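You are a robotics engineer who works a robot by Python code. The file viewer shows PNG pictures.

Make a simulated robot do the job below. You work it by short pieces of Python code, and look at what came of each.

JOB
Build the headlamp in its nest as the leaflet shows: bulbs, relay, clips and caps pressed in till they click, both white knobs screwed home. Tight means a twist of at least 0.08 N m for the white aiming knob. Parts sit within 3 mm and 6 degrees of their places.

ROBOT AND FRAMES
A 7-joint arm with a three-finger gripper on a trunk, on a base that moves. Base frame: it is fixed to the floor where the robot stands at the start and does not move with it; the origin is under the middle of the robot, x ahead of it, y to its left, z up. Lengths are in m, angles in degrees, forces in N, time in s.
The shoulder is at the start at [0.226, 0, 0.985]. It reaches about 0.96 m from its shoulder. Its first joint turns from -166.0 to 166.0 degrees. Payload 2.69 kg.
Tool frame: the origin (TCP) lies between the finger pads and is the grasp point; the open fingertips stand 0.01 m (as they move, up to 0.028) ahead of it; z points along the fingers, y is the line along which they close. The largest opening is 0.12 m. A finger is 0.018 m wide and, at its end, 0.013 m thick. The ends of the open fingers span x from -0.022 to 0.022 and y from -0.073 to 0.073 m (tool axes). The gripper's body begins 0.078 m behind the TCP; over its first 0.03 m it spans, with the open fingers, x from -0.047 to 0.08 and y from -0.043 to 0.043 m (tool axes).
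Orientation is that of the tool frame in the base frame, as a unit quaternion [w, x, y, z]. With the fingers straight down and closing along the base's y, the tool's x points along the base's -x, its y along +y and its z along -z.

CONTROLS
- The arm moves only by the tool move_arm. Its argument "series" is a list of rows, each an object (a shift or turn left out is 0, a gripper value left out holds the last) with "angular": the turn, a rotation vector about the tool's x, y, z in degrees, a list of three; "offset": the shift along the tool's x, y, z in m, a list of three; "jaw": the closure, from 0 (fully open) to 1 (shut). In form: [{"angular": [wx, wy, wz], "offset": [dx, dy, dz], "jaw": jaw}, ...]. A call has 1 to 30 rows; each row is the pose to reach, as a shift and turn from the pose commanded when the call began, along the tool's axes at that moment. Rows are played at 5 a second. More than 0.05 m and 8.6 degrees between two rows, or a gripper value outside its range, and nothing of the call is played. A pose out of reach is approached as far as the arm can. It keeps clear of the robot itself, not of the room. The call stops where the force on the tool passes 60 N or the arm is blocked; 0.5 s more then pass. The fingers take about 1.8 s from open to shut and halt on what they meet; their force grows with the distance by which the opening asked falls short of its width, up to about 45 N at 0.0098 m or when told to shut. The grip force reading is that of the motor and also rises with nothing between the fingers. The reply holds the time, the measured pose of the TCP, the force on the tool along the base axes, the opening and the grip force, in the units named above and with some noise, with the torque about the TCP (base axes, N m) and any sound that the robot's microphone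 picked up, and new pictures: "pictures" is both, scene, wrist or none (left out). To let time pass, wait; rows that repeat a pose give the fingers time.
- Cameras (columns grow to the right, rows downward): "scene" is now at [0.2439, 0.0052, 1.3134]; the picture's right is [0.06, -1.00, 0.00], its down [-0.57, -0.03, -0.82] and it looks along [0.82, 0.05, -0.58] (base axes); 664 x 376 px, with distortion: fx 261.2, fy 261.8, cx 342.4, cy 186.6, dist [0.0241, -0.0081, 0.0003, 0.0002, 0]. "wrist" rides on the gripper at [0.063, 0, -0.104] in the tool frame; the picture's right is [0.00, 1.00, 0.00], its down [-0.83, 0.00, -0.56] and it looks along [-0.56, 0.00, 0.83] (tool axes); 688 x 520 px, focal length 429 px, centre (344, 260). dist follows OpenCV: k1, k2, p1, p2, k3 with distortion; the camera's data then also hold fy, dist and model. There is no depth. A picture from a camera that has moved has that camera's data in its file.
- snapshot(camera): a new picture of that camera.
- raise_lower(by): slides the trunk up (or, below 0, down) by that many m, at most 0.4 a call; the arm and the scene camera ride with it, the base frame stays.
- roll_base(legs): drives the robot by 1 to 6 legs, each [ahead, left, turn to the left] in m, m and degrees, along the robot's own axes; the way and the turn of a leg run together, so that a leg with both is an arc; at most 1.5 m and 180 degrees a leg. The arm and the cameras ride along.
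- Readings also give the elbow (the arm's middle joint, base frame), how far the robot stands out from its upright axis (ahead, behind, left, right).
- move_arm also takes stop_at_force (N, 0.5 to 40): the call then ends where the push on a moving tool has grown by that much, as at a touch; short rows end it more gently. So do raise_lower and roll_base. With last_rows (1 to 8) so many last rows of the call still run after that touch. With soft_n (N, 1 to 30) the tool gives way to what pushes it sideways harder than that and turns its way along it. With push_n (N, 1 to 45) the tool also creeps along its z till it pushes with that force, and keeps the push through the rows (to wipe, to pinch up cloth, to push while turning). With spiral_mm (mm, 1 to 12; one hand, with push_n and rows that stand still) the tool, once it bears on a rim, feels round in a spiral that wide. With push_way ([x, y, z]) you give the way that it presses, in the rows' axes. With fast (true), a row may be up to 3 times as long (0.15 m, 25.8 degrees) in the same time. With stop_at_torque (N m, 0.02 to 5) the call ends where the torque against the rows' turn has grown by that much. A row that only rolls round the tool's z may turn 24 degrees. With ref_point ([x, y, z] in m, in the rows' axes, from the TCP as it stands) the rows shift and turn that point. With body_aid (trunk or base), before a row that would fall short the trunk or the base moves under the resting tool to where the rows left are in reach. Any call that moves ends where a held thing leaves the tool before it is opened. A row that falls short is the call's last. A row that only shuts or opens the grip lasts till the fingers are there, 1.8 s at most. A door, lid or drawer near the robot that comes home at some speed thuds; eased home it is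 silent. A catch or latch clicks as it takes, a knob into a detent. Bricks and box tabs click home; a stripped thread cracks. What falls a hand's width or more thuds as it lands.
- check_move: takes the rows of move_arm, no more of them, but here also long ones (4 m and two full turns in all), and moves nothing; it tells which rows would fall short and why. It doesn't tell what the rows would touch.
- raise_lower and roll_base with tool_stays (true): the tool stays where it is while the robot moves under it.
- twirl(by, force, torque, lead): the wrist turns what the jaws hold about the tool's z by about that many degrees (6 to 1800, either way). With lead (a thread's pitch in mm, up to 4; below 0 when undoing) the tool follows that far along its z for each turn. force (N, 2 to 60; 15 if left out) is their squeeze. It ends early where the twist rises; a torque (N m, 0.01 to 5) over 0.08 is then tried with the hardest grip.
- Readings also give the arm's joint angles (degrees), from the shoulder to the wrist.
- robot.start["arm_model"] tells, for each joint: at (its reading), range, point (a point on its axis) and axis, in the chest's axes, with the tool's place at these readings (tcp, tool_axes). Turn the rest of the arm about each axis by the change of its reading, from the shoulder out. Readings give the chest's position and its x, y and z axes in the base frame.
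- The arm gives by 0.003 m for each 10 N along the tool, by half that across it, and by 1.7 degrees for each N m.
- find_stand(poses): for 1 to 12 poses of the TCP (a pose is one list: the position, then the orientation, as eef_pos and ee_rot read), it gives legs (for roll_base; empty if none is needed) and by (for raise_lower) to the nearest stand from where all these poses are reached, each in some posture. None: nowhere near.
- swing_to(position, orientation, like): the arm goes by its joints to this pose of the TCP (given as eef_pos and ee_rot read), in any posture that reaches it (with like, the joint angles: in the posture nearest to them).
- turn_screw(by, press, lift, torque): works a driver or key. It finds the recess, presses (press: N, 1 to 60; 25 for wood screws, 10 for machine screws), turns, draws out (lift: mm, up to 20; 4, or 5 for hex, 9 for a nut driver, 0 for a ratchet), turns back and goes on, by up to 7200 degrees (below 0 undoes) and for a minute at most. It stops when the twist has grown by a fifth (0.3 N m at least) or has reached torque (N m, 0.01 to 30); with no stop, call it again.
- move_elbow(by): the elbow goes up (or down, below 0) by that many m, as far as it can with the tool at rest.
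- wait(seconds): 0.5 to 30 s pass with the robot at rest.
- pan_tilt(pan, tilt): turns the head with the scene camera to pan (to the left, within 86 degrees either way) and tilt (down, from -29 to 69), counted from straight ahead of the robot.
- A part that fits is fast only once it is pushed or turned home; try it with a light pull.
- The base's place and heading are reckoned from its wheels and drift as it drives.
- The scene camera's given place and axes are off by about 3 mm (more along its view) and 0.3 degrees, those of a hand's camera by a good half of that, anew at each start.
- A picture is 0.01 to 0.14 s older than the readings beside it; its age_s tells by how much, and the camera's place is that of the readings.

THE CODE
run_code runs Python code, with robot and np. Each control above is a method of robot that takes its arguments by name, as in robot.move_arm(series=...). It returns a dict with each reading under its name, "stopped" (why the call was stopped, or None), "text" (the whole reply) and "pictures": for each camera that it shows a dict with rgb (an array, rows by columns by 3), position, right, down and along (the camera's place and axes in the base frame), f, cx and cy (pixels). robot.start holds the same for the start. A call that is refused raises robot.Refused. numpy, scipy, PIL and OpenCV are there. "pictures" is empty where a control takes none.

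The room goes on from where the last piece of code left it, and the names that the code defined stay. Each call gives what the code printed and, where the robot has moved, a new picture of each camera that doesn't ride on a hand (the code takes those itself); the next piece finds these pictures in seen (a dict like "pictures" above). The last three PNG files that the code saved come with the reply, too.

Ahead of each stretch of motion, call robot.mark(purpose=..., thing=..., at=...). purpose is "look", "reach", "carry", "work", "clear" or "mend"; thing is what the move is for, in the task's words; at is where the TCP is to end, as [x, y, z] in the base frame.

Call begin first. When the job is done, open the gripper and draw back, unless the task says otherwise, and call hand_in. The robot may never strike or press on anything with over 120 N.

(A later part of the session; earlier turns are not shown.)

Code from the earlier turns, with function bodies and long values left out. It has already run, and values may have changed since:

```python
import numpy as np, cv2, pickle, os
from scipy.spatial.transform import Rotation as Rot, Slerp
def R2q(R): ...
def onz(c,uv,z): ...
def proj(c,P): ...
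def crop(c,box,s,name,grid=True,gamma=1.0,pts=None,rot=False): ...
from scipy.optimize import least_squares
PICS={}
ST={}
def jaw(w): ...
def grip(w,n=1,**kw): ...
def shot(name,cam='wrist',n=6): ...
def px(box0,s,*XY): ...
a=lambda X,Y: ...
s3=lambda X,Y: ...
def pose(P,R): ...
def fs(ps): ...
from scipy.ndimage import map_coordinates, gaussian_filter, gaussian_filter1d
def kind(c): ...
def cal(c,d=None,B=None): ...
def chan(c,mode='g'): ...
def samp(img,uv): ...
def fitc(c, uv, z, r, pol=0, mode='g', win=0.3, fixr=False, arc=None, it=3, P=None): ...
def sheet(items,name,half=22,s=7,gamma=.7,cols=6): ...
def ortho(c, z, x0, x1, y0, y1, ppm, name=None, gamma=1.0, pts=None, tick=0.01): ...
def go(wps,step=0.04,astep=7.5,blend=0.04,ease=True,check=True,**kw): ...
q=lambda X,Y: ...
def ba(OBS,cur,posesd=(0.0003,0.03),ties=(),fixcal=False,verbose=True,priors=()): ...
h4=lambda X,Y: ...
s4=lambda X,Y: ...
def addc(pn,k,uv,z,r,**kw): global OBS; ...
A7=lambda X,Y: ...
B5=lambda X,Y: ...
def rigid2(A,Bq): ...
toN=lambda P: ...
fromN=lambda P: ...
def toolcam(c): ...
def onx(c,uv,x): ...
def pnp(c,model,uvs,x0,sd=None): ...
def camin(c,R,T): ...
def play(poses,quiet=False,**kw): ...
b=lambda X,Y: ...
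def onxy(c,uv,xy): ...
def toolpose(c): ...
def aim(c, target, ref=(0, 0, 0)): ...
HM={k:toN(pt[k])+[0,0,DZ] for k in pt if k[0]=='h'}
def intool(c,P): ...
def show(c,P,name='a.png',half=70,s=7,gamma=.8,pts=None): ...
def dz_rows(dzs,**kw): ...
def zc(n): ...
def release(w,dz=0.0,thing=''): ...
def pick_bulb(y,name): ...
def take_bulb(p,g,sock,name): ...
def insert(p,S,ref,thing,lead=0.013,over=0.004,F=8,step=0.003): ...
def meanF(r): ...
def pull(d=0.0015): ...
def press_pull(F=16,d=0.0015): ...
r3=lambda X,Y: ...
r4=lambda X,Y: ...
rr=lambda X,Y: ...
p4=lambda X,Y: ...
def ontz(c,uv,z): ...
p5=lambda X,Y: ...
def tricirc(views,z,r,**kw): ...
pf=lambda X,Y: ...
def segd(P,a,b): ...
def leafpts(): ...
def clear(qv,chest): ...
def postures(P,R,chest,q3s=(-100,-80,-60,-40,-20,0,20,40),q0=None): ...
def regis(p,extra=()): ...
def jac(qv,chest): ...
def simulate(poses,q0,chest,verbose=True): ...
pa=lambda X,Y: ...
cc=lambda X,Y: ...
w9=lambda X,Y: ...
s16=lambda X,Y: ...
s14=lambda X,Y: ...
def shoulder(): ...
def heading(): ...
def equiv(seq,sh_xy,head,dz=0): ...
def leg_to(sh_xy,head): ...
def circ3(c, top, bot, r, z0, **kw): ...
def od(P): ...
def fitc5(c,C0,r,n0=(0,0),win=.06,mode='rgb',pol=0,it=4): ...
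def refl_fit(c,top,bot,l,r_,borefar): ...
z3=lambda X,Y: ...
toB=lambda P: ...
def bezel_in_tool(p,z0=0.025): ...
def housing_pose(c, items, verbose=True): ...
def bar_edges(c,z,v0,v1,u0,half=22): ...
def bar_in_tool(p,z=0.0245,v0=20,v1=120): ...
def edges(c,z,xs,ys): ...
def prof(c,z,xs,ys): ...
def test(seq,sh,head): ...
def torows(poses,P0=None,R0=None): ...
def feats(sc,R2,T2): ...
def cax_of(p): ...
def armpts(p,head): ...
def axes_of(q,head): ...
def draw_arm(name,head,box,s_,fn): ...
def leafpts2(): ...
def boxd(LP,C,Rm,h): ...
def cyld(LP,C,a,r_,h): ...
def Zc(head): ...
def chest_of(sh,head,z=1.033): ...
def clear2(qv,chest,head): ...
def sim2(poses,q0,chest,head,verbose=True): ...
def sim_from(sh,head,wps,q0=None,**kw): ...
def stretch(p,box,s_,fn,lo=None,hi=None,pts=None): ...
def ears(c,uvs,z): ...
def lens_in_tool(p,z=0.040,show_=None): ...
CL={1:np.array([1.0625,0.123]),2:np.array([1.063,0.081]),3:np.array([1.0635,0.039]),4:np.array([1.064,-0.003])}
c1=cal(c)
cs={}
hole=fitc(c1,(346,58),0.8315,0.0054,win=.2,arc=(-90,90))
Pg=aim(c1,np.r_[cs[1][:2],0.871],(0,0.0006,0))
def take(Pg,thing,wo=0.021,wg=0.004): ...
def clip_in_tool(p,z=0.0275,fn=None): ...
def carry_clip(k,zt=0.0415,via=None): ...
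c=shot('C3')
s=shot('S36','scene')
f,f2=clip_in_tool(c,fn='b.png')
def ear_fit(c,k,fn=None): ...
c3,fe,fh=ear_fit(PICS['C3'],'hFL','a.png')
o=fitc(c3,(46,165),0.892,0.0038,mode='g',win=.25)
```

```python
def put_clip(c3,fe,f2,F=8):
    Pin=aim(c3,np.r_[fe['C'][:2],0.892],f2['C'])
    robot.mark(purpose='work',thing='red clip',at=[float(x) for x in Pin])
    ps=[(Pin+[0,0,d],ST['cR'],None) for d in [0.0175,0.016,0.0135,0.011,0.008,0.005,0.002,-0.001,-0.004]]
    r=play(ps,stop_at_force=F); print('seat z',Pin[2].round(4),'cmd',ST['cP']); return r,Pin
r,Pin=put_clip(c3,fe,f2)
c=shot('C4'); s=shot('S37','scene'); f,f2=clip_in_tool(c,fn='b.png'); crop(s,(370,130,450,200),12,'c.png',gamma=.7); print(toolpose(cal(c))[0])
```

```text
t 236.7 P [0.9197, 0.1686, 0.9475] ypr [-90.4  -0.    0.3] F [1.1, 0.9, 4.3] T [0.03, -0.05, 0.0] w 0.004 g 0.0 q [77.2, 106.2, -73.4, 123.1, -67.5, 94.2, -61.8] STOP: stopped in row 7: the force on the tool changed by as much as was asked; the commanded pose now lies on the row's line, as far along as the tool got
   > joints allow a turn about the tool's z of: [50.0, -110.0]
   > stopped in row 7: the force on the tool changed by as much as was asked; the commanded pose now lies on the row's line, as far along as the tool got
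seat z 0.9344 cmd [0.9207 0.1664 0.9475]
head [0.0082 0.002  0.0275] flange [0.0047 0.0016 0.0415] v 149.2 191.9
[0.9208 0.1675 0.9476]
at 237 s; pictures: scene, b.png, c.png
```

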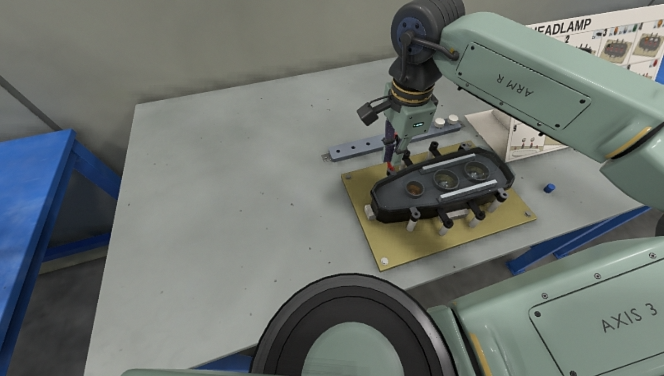

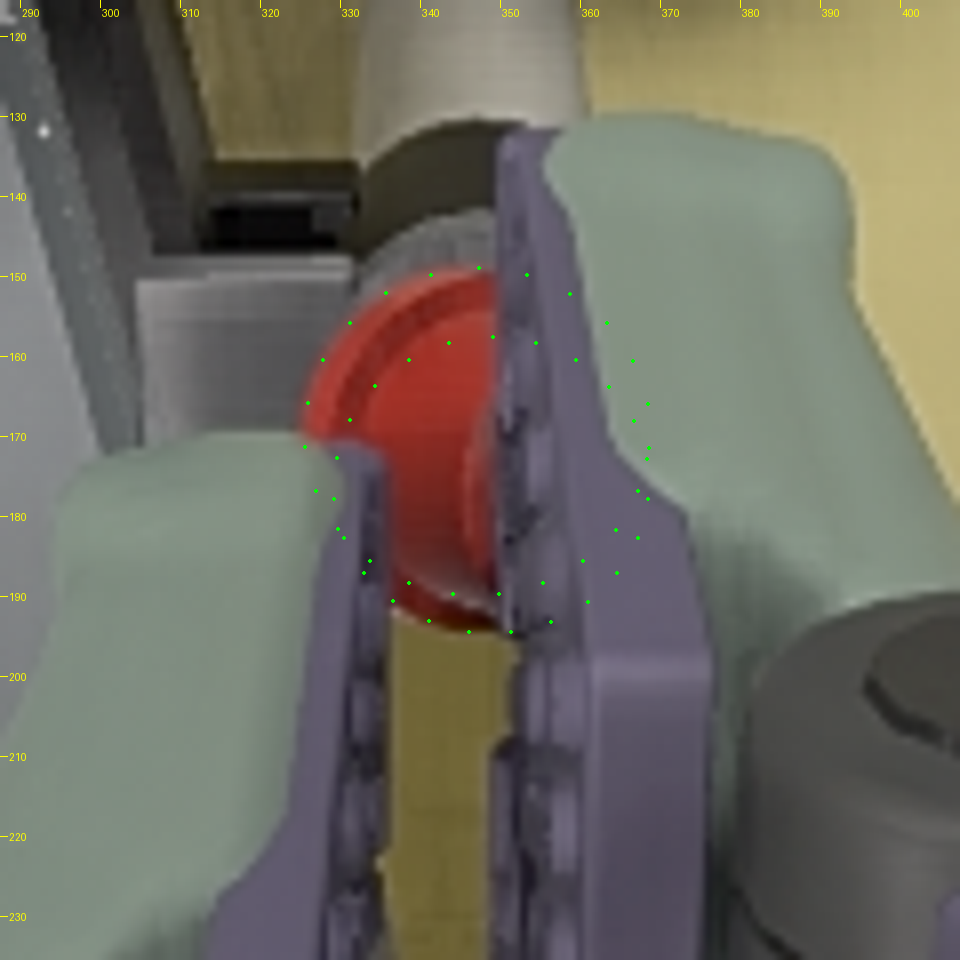

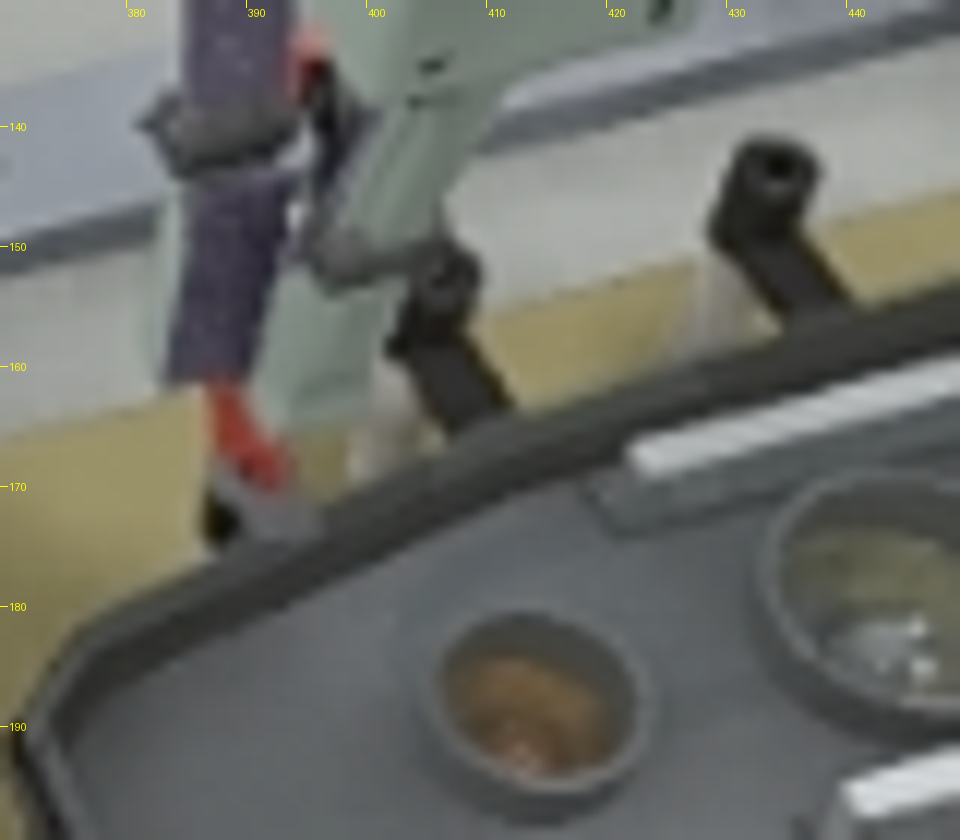

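```python
print(r['text'])
c=shot('C5',n=12); s=shot('S38','scene',n=16)
crop(c,(315,130,375,205),16,'a.png',gamma=.7); crop(s,(378,152,402,180),40,'b.png',gamma=.7)
crop(PICS['S36'],(378,152,402,180),40,'c.png',gamma=.7)
```

```text
t: 236.7
eef_pos: [0.9197, 0.1686, 0.9475]
ee_rot: [0.002, 0.71, 0.705, 0.002]
force: [1.1, 0.9, 4.3]
ft_torque: [0.03, -0.05, 0.0]
gripper_width: 0.004
grasp_force: 0.0
joint angles: [77.2, 106.2, -73.4, 123.1, -67.5, 94.2, -61.8]
elbow: [0.5885, 0.0284, 1.1453]
joints allow a turn about the tool's z of: [50.0, -110.0]
trunk travel left (down, up): [-0.609, 0.004]
robot x, y, heading: [0.3914, 0.4551, -21.6]
stands out: [0.645, 0.306, 0.306, 0.4]
chest position: [0.5103, 0.408, 1.0324]
chest axes: [[0.9322, -0.3621, 0.0004], [0.3621, 0.9322, -0.0001], [-0.0004, 0.0003, 1.0]]
head pan, tilt: [3.4, 55.0]
stopped in row 7: the force on the tool changed by as much as was asked; the commanded pose now lies on the row's line, as far along as the tool got
at 237 s; pictures: a.png, b.png, c.png
```

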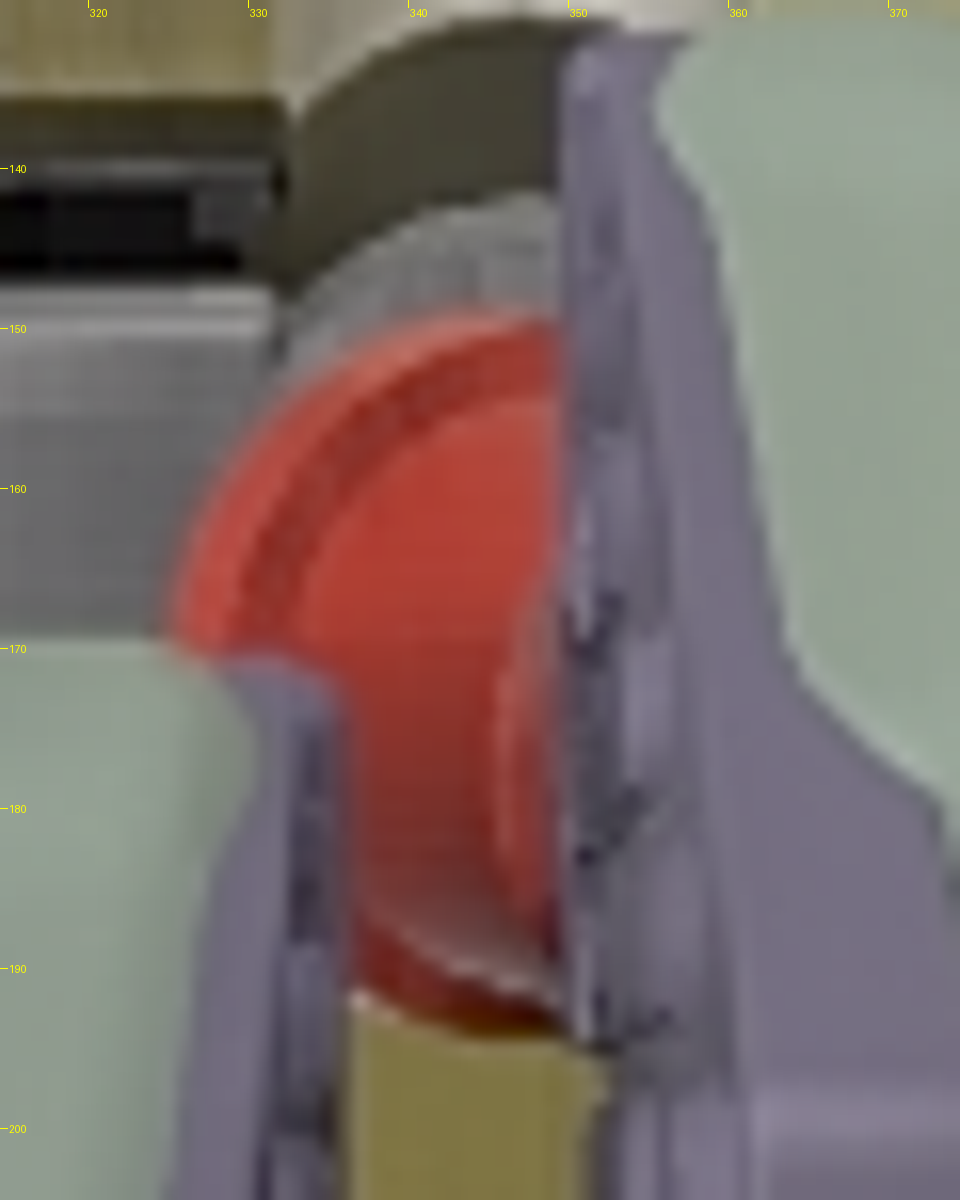

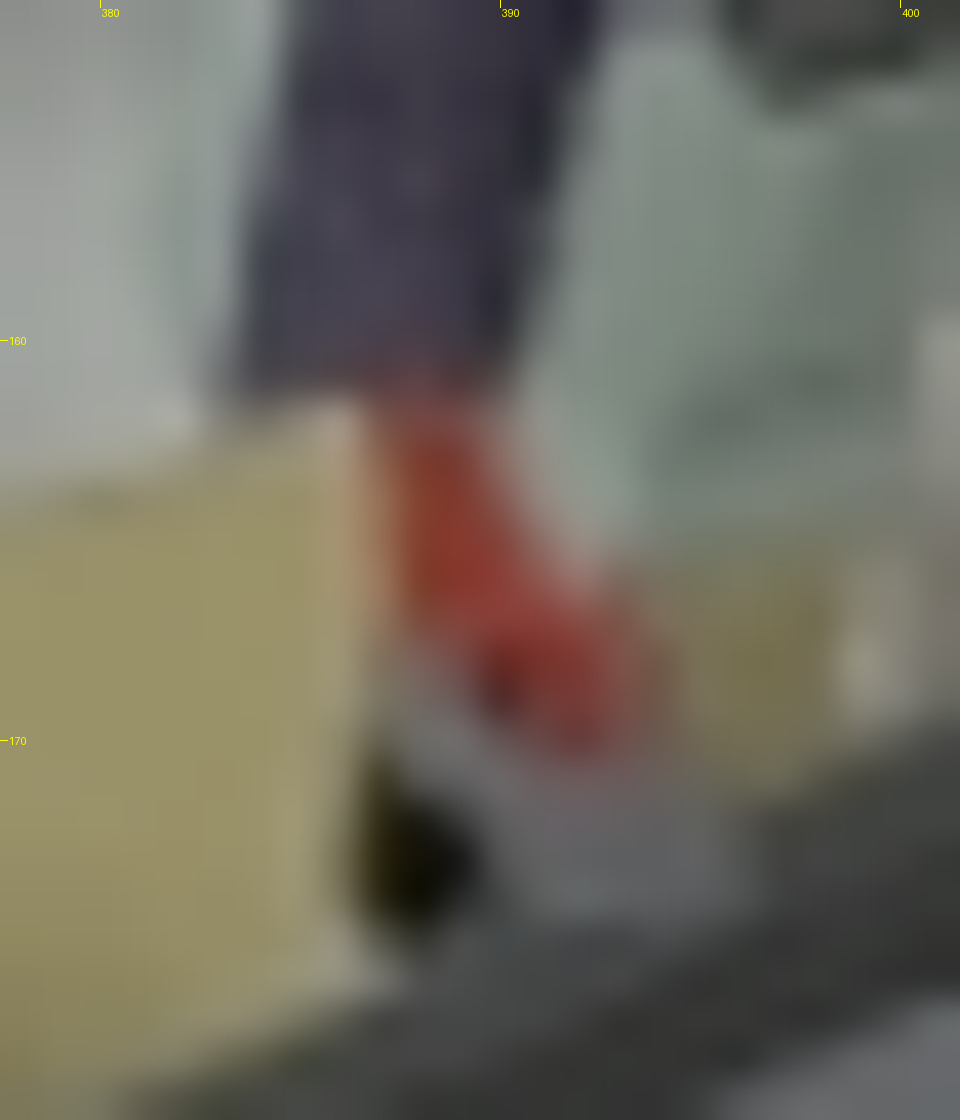

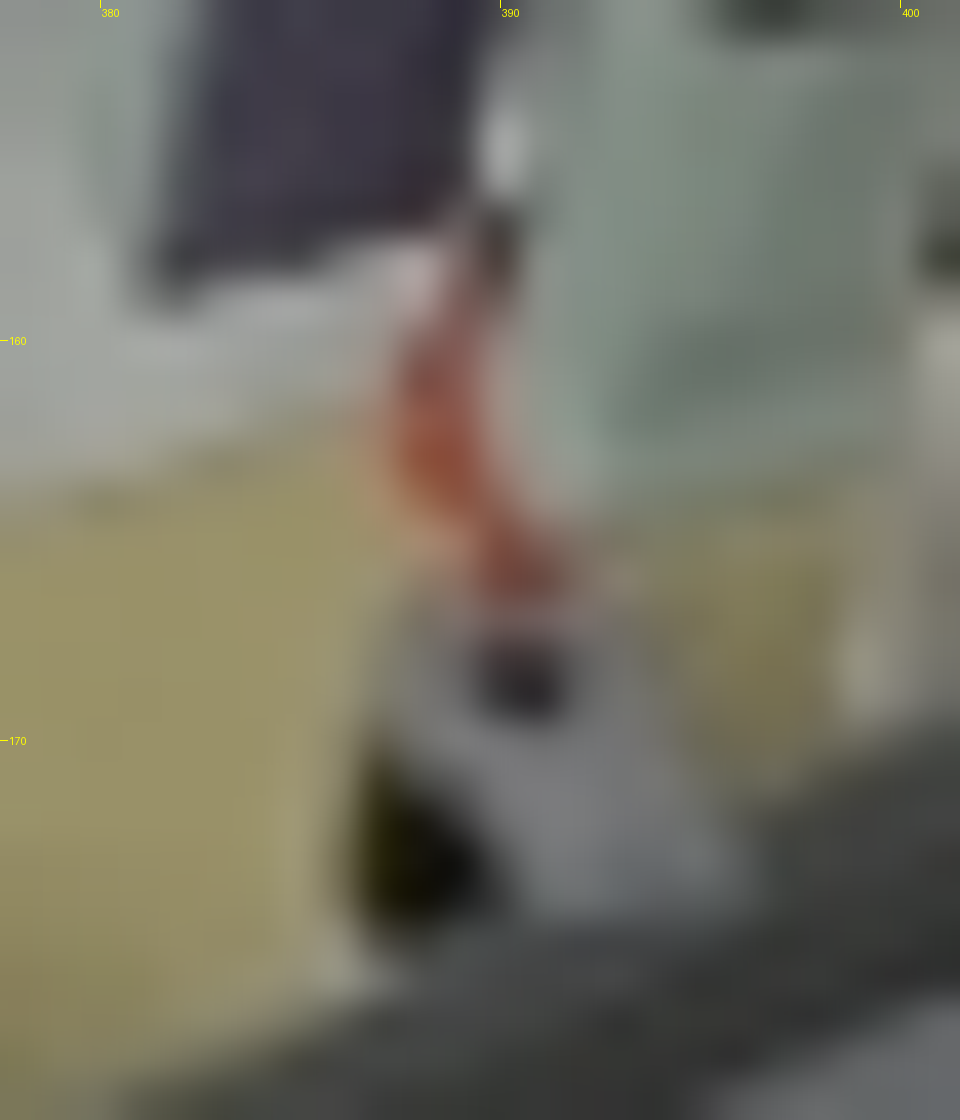

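```python
c5=cal(PICS['C5']); tc=toolcam(PICS['C5'])
s36=cal(PICS['S36']); s38=cal(PICS['S38']); c3=cal(PICS['C3'])
Ehole=np.array([0.9234,0.1689,0.892])
print('hole in scene',proj(s36,Ehole),proj(s38,Ehole),'seen',px((378,152),40,520,688))
clipU=toolpose(c3)[0]+toolpose(c3)[1]@np.array([0.0014,0.0003,0.0415])
for L_ in(0.008,0.010,0.012,0.014): print(L_,proj(s36,clipU-[0,0,L_]))
def circ(C,n,r_,m=240):
    n=n/np.linalg.norm(n); a=np.cross(n,[1,0,0]); a/=np.linalg.norm(a); b2=np.cross(n,a); th=np.linspace(0,2*np.pi,m)[:,None]; return C+r_*(np.cos(th)*a+np.sin(th)*b2)
B0=(315,130)
obs=[(0.0,0.0077,px(B0,16,470,310,330,372,230,480,168,620)),
     (0.002,0.0077,px(B0,16,520,326,370,392,270,505,228,630,500,1038,410,1018,360,985)),
     (0.002,0.0064,px(B0,16,540,392,410,440,325,540,295,630,365,905,450,965)),
     (0.014,0.0064,px(B0,16,492,760,505,670,545,580,500,850,535,930))]
def model(x):
    n=Rot.from_rotvec([x[3],x[4],0]).apply([0,0,1.]); return x[:3],n
def resf(x,cam):
    C,n=model(x); out=[]
    for h,r_,pts in obs:
        U=proj(cam,circ(C+h*n,n,r_,720)); out+=list(np.linalg.norm(pts[:,None]-U[None],axis=2).min(1))
    return np.array(out)
for z0 in(0.9,0.904):
    s_=least_squares(resf,[0.922,0.170,z0,-0.3,0.35],args=(c5,),x_scale=[1e-3]*3+[.05]*2,diff_step=None,loss='soft_l1'); C,n=model(s_.x); print(C,n,np.degrees(np.arccos(n[2])),np.sqrt((s_.fun**2).mean()))
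fe=fitc(c5,None,0.889,0.008,mode='g',pol=-1,win=.25,P=Ehole,arc=(85,140),fixr=True); print('ear',fe['C'])
o=fitc(c5,None,0.892,0.0038,mode='g',win=.3,P=[0.8055,0.168]); print('other ear',o['C'],o['r'],'tcp',toolpose(c5)[0])
pts=np.concatenate([proj(c5,circ(C+h*n,n,r_,40)) for h,r_,_ in obs]); crop(c5,(315,130,375,205),16,'a.png',gamma=.7,pts=pts)
for L_ in(0.010,0.012): print('tip',C-L_*n,proj(s38,C-L_*n))
print('top',C+0.015*n)
```

```text
hole in scene [[389.944  168.2279]] [[390.0277 168.2367]] seen [390.5 168.7]
0.008 [[389.2048 164.9841]]
0.01 [[389.0701 165.5792]]
0.012 [[388.9362 166.1709]]
0.014 [[388.8031 166.7592]]
[0.9219 0.172  0.9084] [0.3805 0.2411 0.8928] 26.77293690027443 0.48492375036470153
[0.922  0.1722 0.9091] [0.3767 0.2465 0.8929] 26.75679039636044 0.4864767927082225
ear [0.9228 0.1682 0.889 ]
other ear [0.8045 0.1669 0.892 ] 0.003730917782402908 tcp [0.9208 0.1675 0.9476]
tip [0.9182 0.1698 0.9002] [[391.188  167.7136]]
tip [0.9175 0.1693 0.8984] [[391.4144 168.4456]]
top [0.9276 0.1759 0.9225]
at 237 s; pictures: a.png
```

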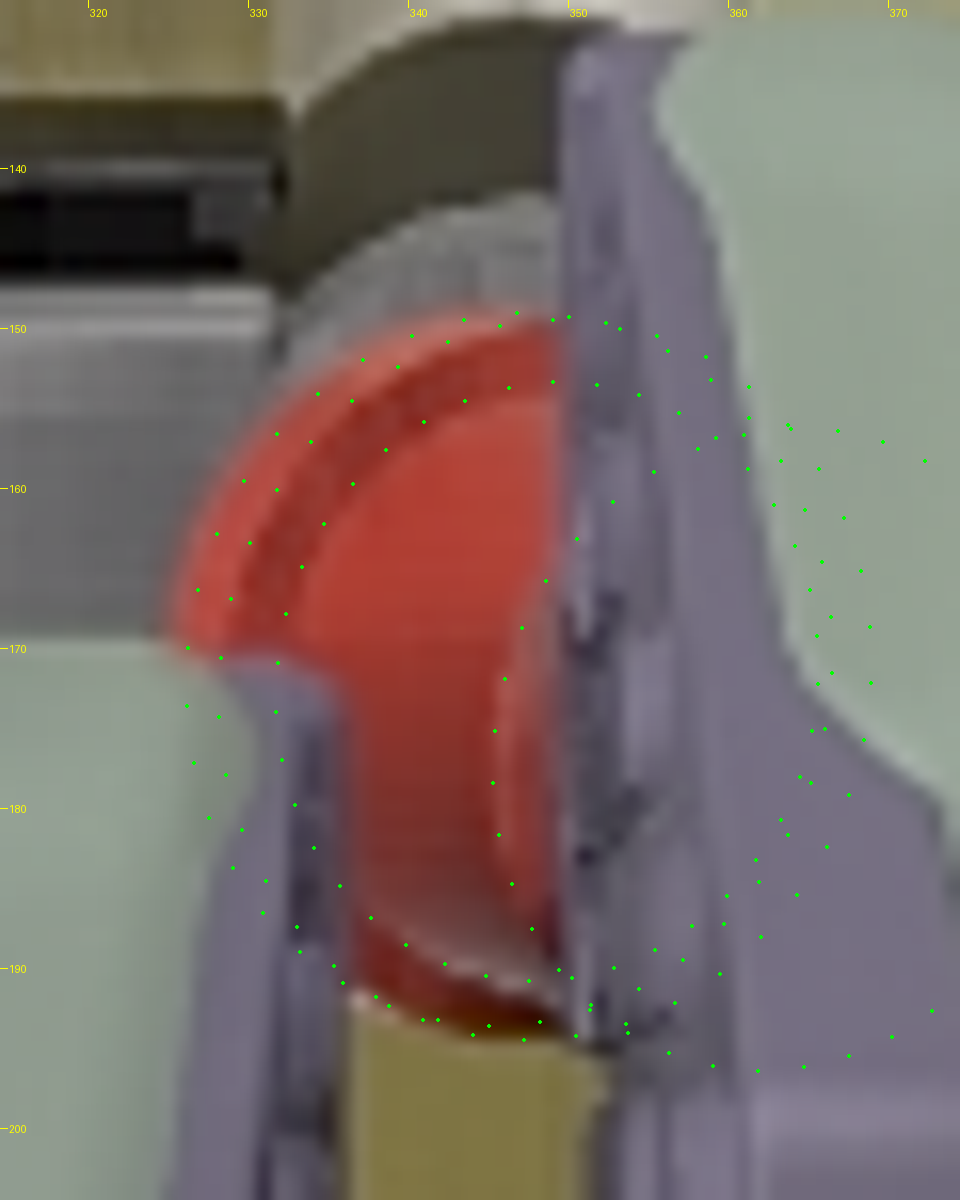

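```python
robot.mark(purpose='mend',thing='red clip',at=[0.9097,0.1604,0.9475])
P=ST['cP'].copy(); D=np.array([-0.0055,-0.0035,0.0002])
r=play([(P+D*u,ST['cR'],None) for u in(0.2,0.45,0.75,1,1,1)])
c=shot('C6',n=10); s=shot('S39','scene',n=12)
crop(c,(315,125,395,205),13,'a.png',gamma=.7); crop(s,(378,152,406,180),36,'b.png',gamma=.7); print(toolpose(cal(c))[0])
```

```text
t 238.1 P [0.9149, 0.1653, 0.9489] ypr [-90.4  -0.    0.3] F [0.0, 0.5, 6.2] T [0.06, 0.0, 0.01] w 0.004 g 0.1 q [78.2, 106.0, -73.0, 123.6, -67.4, 94.4, -62.3]  
   > mean force: [0.16, -0.17, 5.58]
   > joints allow a turn about the tool's z of: [50.0, -110.0]
[0.9162 0.1655 0.9479]
at 238 s; pictures: scene, a.png, b.png
```

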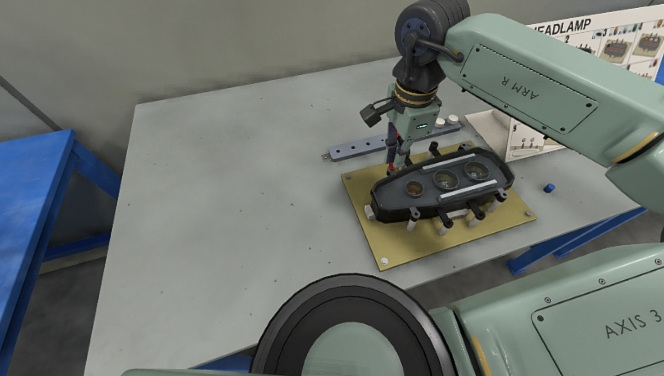

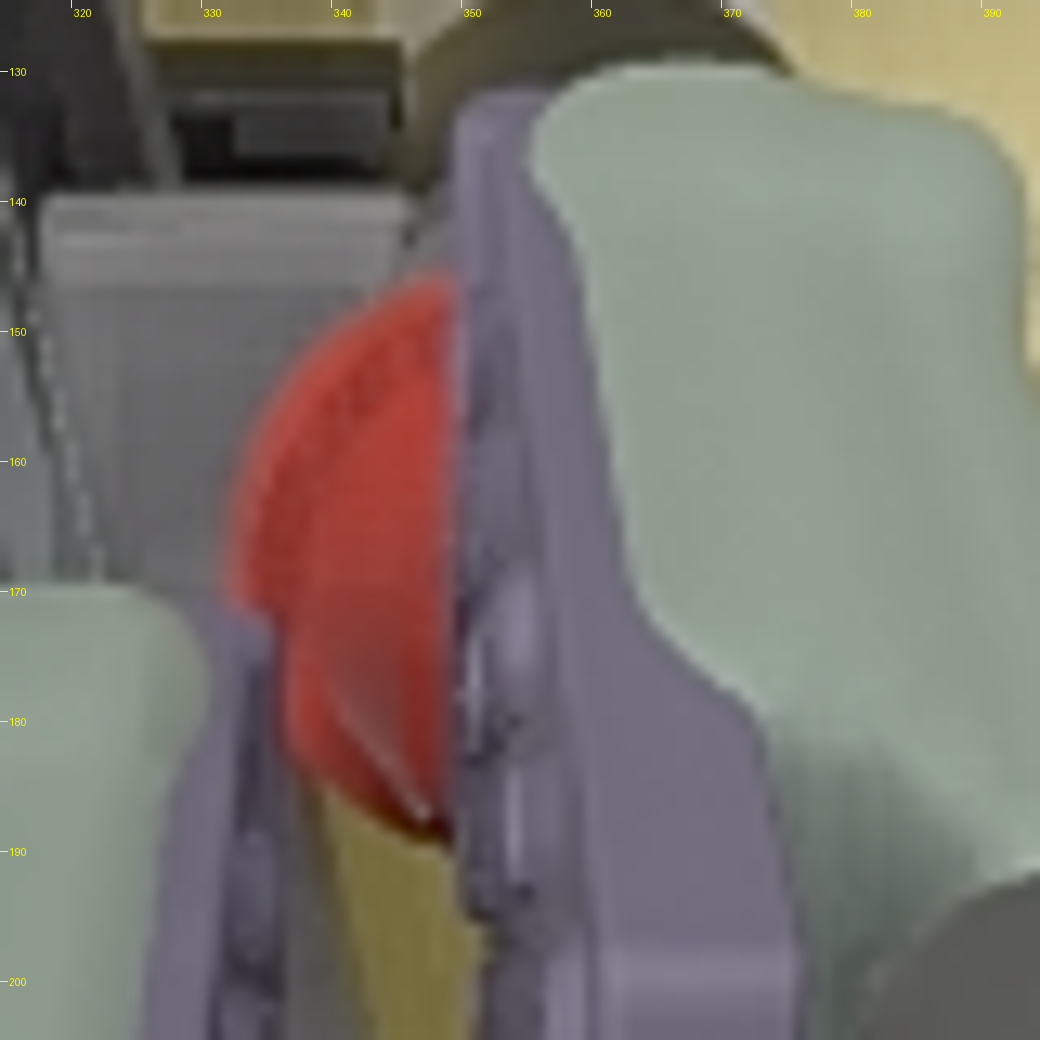

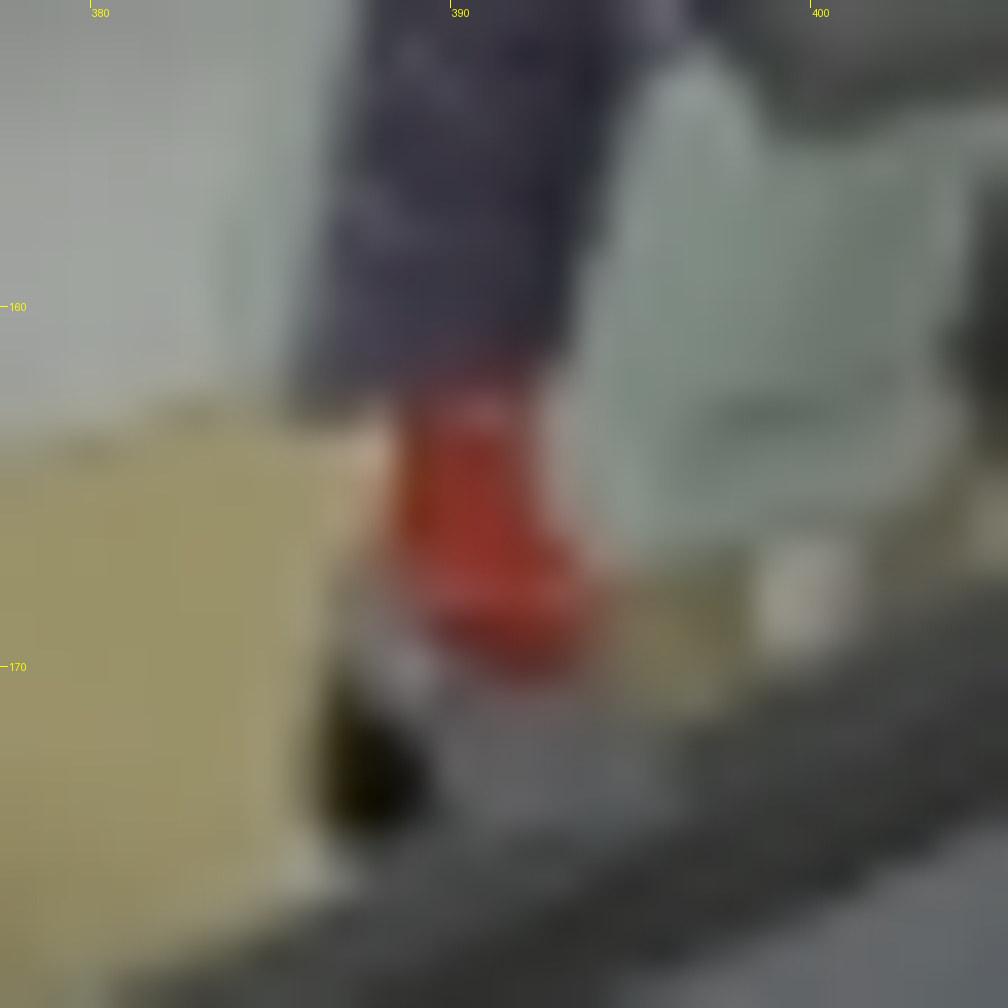

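```python
g9=cal(PICS['G9'])
B9=(630,180)
o9=[('fb',px(B9,12,360,142,250,175,160,250,108,345,130,440,215,500)),('ft',px(B9,12,330,180,230,230,165,310,142,385,165,450)),('hb',px(B9,12,345,212,260,245,200,315,181,385,200,445)),('hc',px(B9,12,560,320,470,345,385,410,335,490,355,560,430,600)),('tp',px(B9,12,580,350,490,385,410,445,382,510))]
def rf(x):
    C=np.array([x[0],x[1],0.8315]); g={'fb':(0,x[2]),'ft':(x[3],x[2]),'hb':(x[3],x[4]),'hc':(x[5],x[4]),'tp':(x[6],x[7])}; out=[]
    for k,pts in o9:
        U=proj(g9,circ(C+[0,0,g[k][0]],np.array([0,0,1.]),g[k][1],720)); out+=list(np.linalg.norm(pts[:,None]-U[None],axis=2).min(1))
    return np.r_[out,(x[7]-0.0055)/0.0001,(x[4]-0.0064)/0.0001]
s_=least_squares(rf,[1.0615,-0.0035,0.0077,0.002,0.0064,0.014,0.015,0.0055],x_scale=1e-3); print(s_.x,np.sqrt((s_.fun**2).mean()))
crop(PICS['L2'],(228,232,270,272),20,'c.png',rot=True,grid=False)
c6=cal(PICS['C6'])
g6=PICS['C6']['rgb'].astype(float)
stretch(PICS['C6'],(325,140,357,195),20,'a.png',30,200); stretch(PICS['C5'],(320,143,352,198),20,'b.png',30,200)
```

```text
[ 1.0622 -0.0038  0.0082  0.0021  0.0064  0.0131  0.0144  0.0055] 0.4363544311935161
at 238 s; pictures: c.png, a.png, b.png
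```

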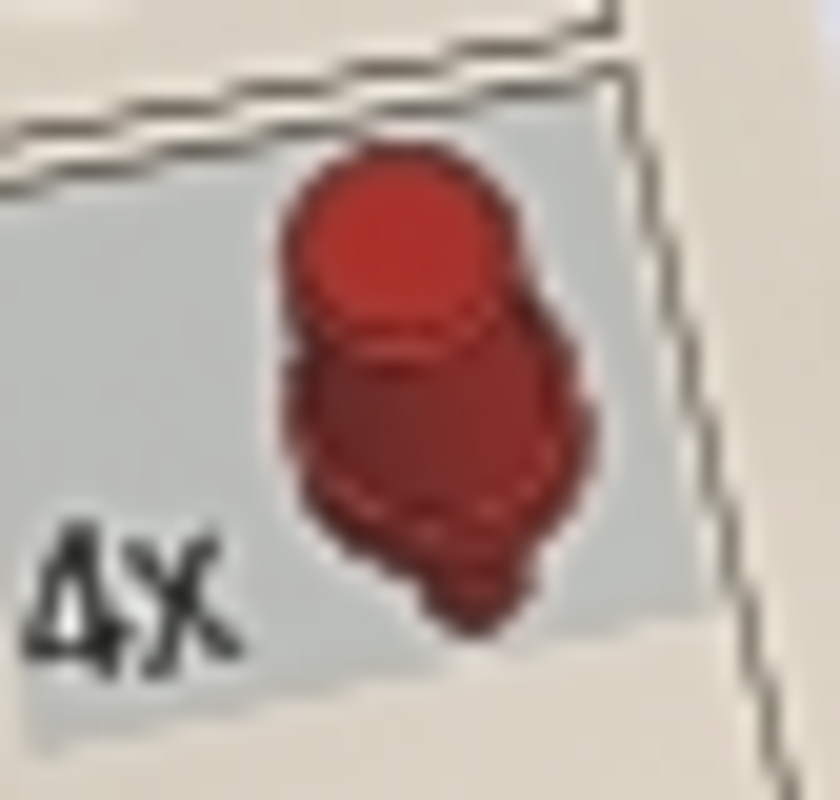

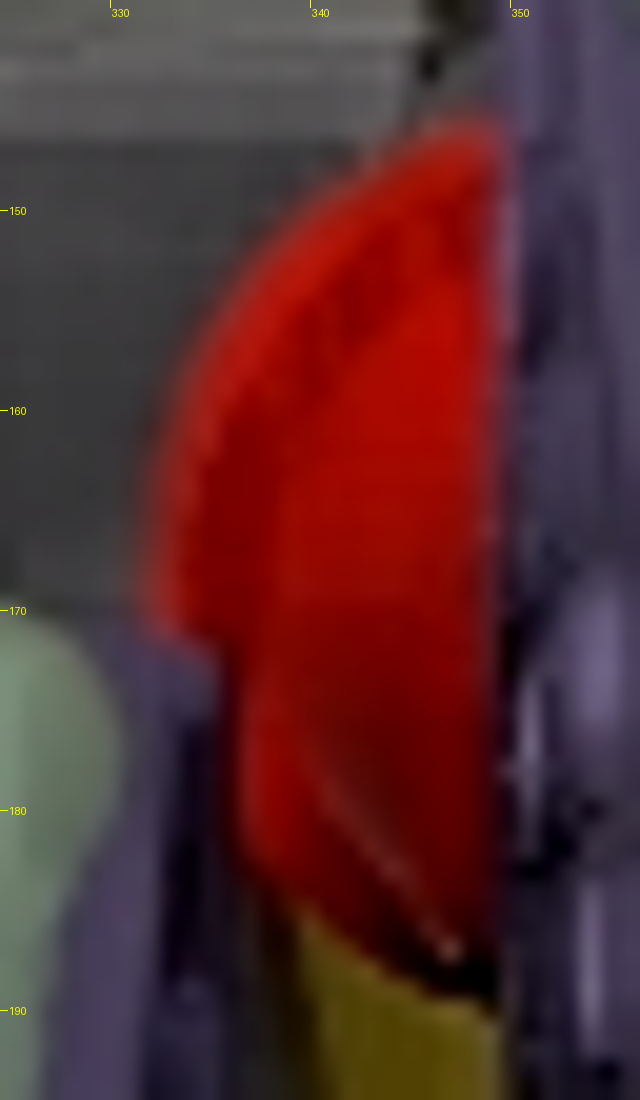

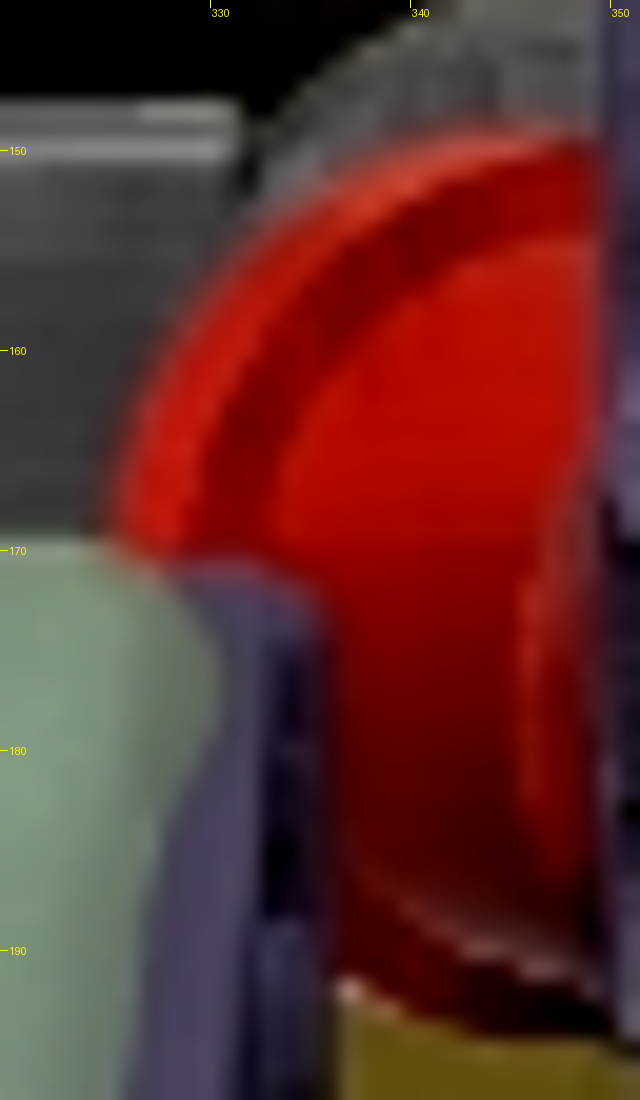

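```python
GEO={'fb':(0,0.0081),'ft':(0.002,0.0081),'hb':(0.002,0.0065),'hc':(0.0132,0.0065)}
def fitclip(cam,obs,x0,zfix=None):
    def f(x):
        C,n=model(x); out=[]
        for k,pts in obs:
            U=proj(cam,circ(C+GEO[k][0]*n,n,GEO[k][1],1440)); out+=list(np.linalg.norm(np.atleast_2d(pts)[:,None]-U[None],axis=2).min(1))
        if zfix is not None: out.append((x[2]-zfix)/0.0003)
        return np.array(out)
    s_=least_squares(f,x0,x_scale=[1e-3]*3+[.05]*2,diff_step=1e-4); C,n=model(s_.x); print('C',C,'n',n,'lean',np.degrees(np.arccos(n[2])).round(1),'rms',np.sqrt((s_.fun**2).mean()).round(2)); return C,n
B5=(320,143); B6=(325,140)
ob5=[('fb',px(B5,20,500,125,330,185,200,315,130,440,108,530)),('ft',px(B5,20,540,152,400,195,280,290,215,410,195,520,540,1040,430,1022,360,985)),('hb',px(B5,20,590,235,450,265,340,360,280,480,275,530,370,885,460,945,570,980)),('hc',px(B5,20,520,700,535,560,580,470,525,800,570,915))]
ob6=[('fb',px(B6,20,470,120,350,170,240,280,165,430,140,570)),('ft',px(B6,20,440,175,330,250,240,390,195,560,260,860,370,965,480,1015)),('hb',px(B6,20,470,275,370,350,295,470,275,560,320,780,400,895,460,955))]
for zf in(None,0.903,0.905):
    C5_,n5=fitclip(c5,ob5,[0.922,0.170,0.904,-0.25,0.38],zf); C6_,n6=fitclip(c6,ob6,[0.92,0.169,0.904,-0.15,0.25],zf)
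    for L_ in(0.012,): print('   tips',C5_-L_*n5,C6_-L_*n6,'tops',C5_+0.0142*n5,C6_+0.0142*n6)
for cam in(c5,c6):
    o=fitc(cam,None,0.892,0.0038,mode='g',win=.3,P=[0.8055,0.168]); print('other ear',o['C'],o['r'],toolpose(cam)[0])
pts=np.concatenate([proj(c6,circ(C6_+h*n6,n6,r_,40)) for h,r_ in GEO.values()]); crop(c6,(320,135,385,200),15,'a.png',gamma=.7,pts=pts)
```

```text
C [0.9218 0.1701 0.9039] n [0.4137 0.2306 0.8807] lean 28.3 rms 0.49
C [0.9189 0.169  0.9028] n [0.5093 0.1961 0.8379] lean 33.1 rms 0.46
   tips [0.9169 0.1673 0.8933] [0.9128 0.1667 0.8927] tops [0.9277 0.1733 0.9164] [0.9261 0.1718 0.9147]
C [0.9218 0.1697 0.903 ] n [0.4182 0.2334 0.8778] lean 28.6 rms 0.49
C [0.9189 0.1692 0.903 ] n [0.503  0.1818 0.8449] lean 32.3 rms 0.45
   tips [0.9168 0.1669 0.8925] [0.9129 0.167  0.8929] tops [0.9277 0.173  0.9155] [0.9261 0.1718 0.915 ]
C [0.9219 0.1705 0.905 ] n [0.4094 0.2335 0.882 ] lean 28.1 rms 0.49
C [0.9192 0.17   0.905 ] n [0.4529 0.1859 0.872 ] lean 29.3 rms 0.45
   tips [0.917  0.1677 0.8944] [0.9138 0.1678 0.8945] tops [0.9277 0.1738 0.9175] [0.9256 0.1726 0.9174]
other ear [0.8045 0.1669 0.892 ] 0.003730917782402908 [0.9208 0.1675 0.9476]
other ear [0.8054 0.1681 0.892 ] 0.003729361090778025 [0.9162 0.1655 0.9479]
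at 238 s; pictures: a.png
```

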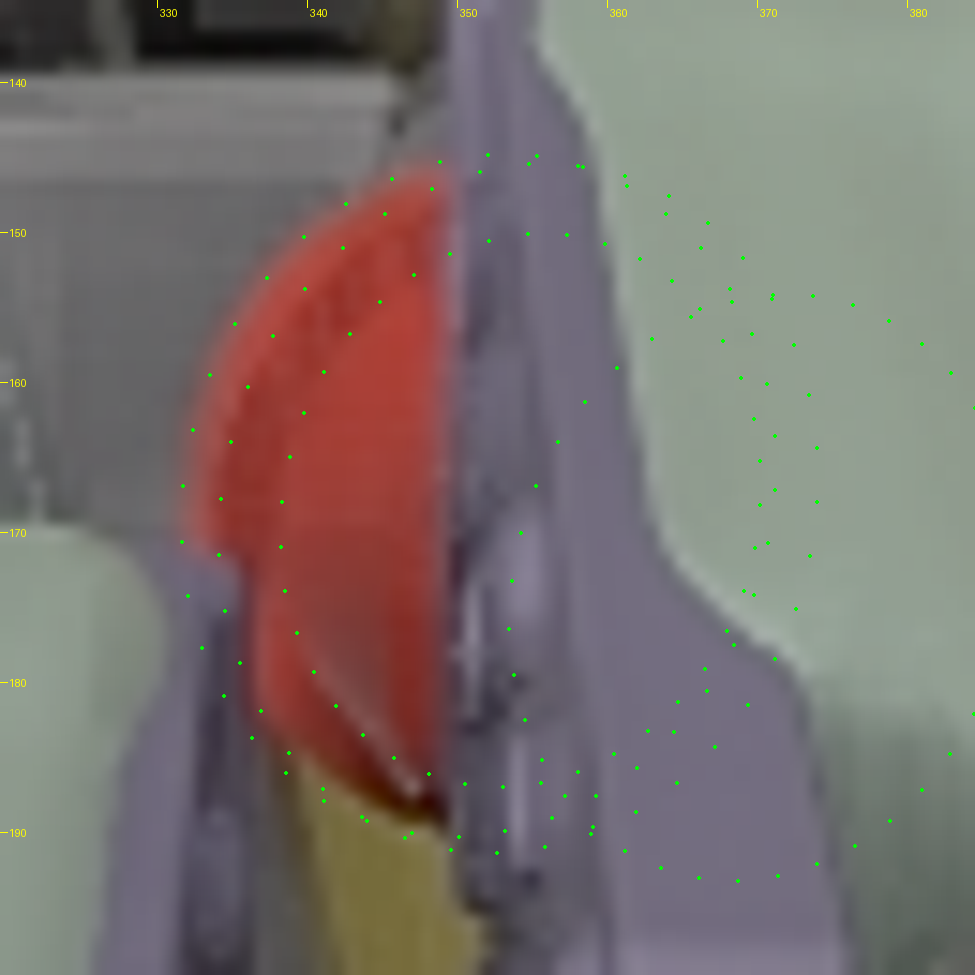

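```python
t_=robot.snapshot(camera='wrist'); print({k:v for k,v in t_.items() if k!='pictures'})
c=shot('C6b',n=40); s=shot('S39b','scene',n=40)
stretch(c,(325,140,357,195),20,'a.png',30,200); crop(s,(378,152,406,180),36,'b.png',gamma=.7)
print(toolpose(cal(c))[0])
```

```text
{'stopped': None, 'text': 'taken', 'taken': ''}
[0.9162 0.1655 0.9479]
at 238 s; pictures: a.png, b.png
```

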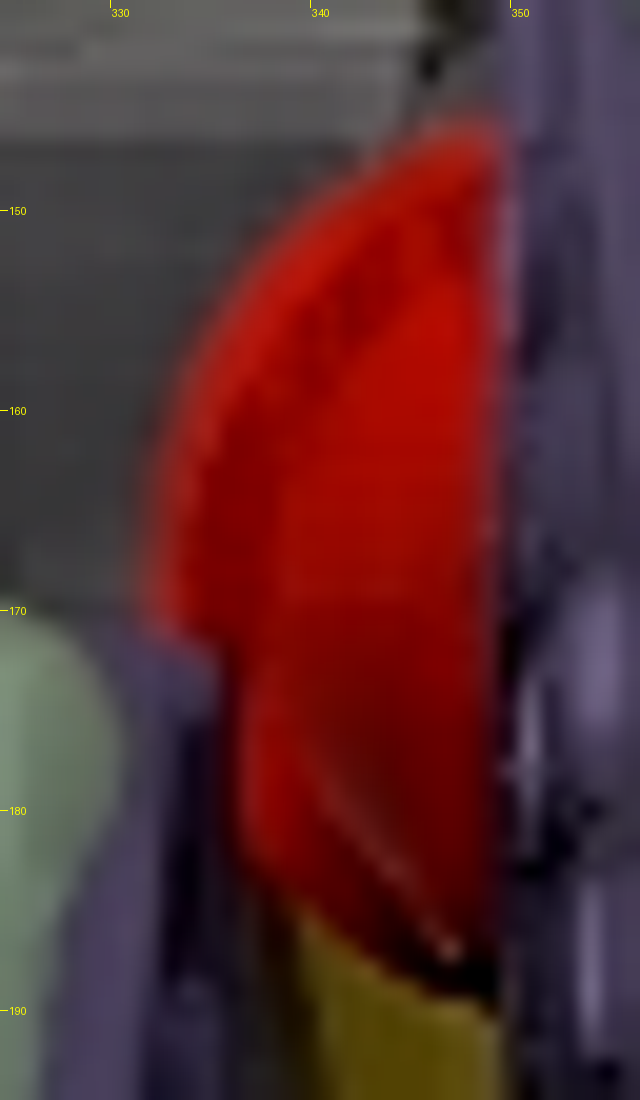

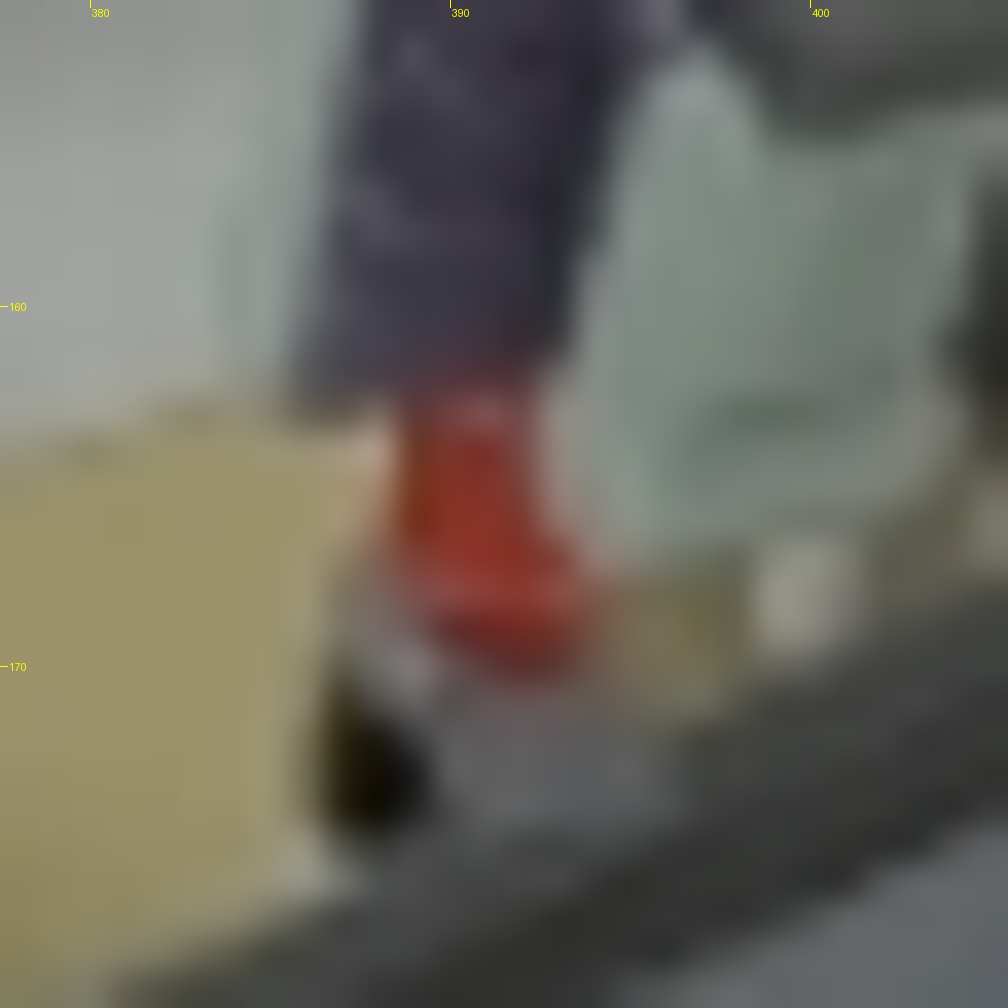

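```python
P=ST['cP'].copy(); D=np.array([-0.0045,-0.003,0.0])
r=play([(P+D*u,ST['cR'],None) for u in(0.2,0.45,0.75,1,1,1,1,1)])
c=shot('C7',n=16); s=shot('S40','scene',n=16)
stretch(c,(325,130,357,200),16,'a.png',30,200); crop(s,(378,152,406,180),36,'b.png',gamma=.7)
cam=cal(c); o=fitc(cam,None,0.892,0.0038,mode='g',win=.3,P=[0.8055,0.168]); print('other ear',o['C'],o['r'],toolpose(cam)[0])
crop(c,(290,100,420,230),8,'c.png',gamma=.7)
```

```text
t 239.8 P [0.9109, 0.161, 0.948] ypr [-90.4  -0.    0.3] F [-0.8, 1.3, 5.3] T [0.02, -0.01, 0.01] w 0.004 g 0.1 q [79.1, 105.8, -72.8, 123.9, -67.4, 94.6, -62.8]  
   > mean force: [-0.66, -0.04, 5.29]
   > joints allow a turn about the tool's z of: [50.0, -110.0]
other ear [0.805  0.1681 0.892 ] 0.002778476598051425 [0.9105 0.1623 0.9483]
at 240 s; pictures: scene, a.png, b.png, c.png
```

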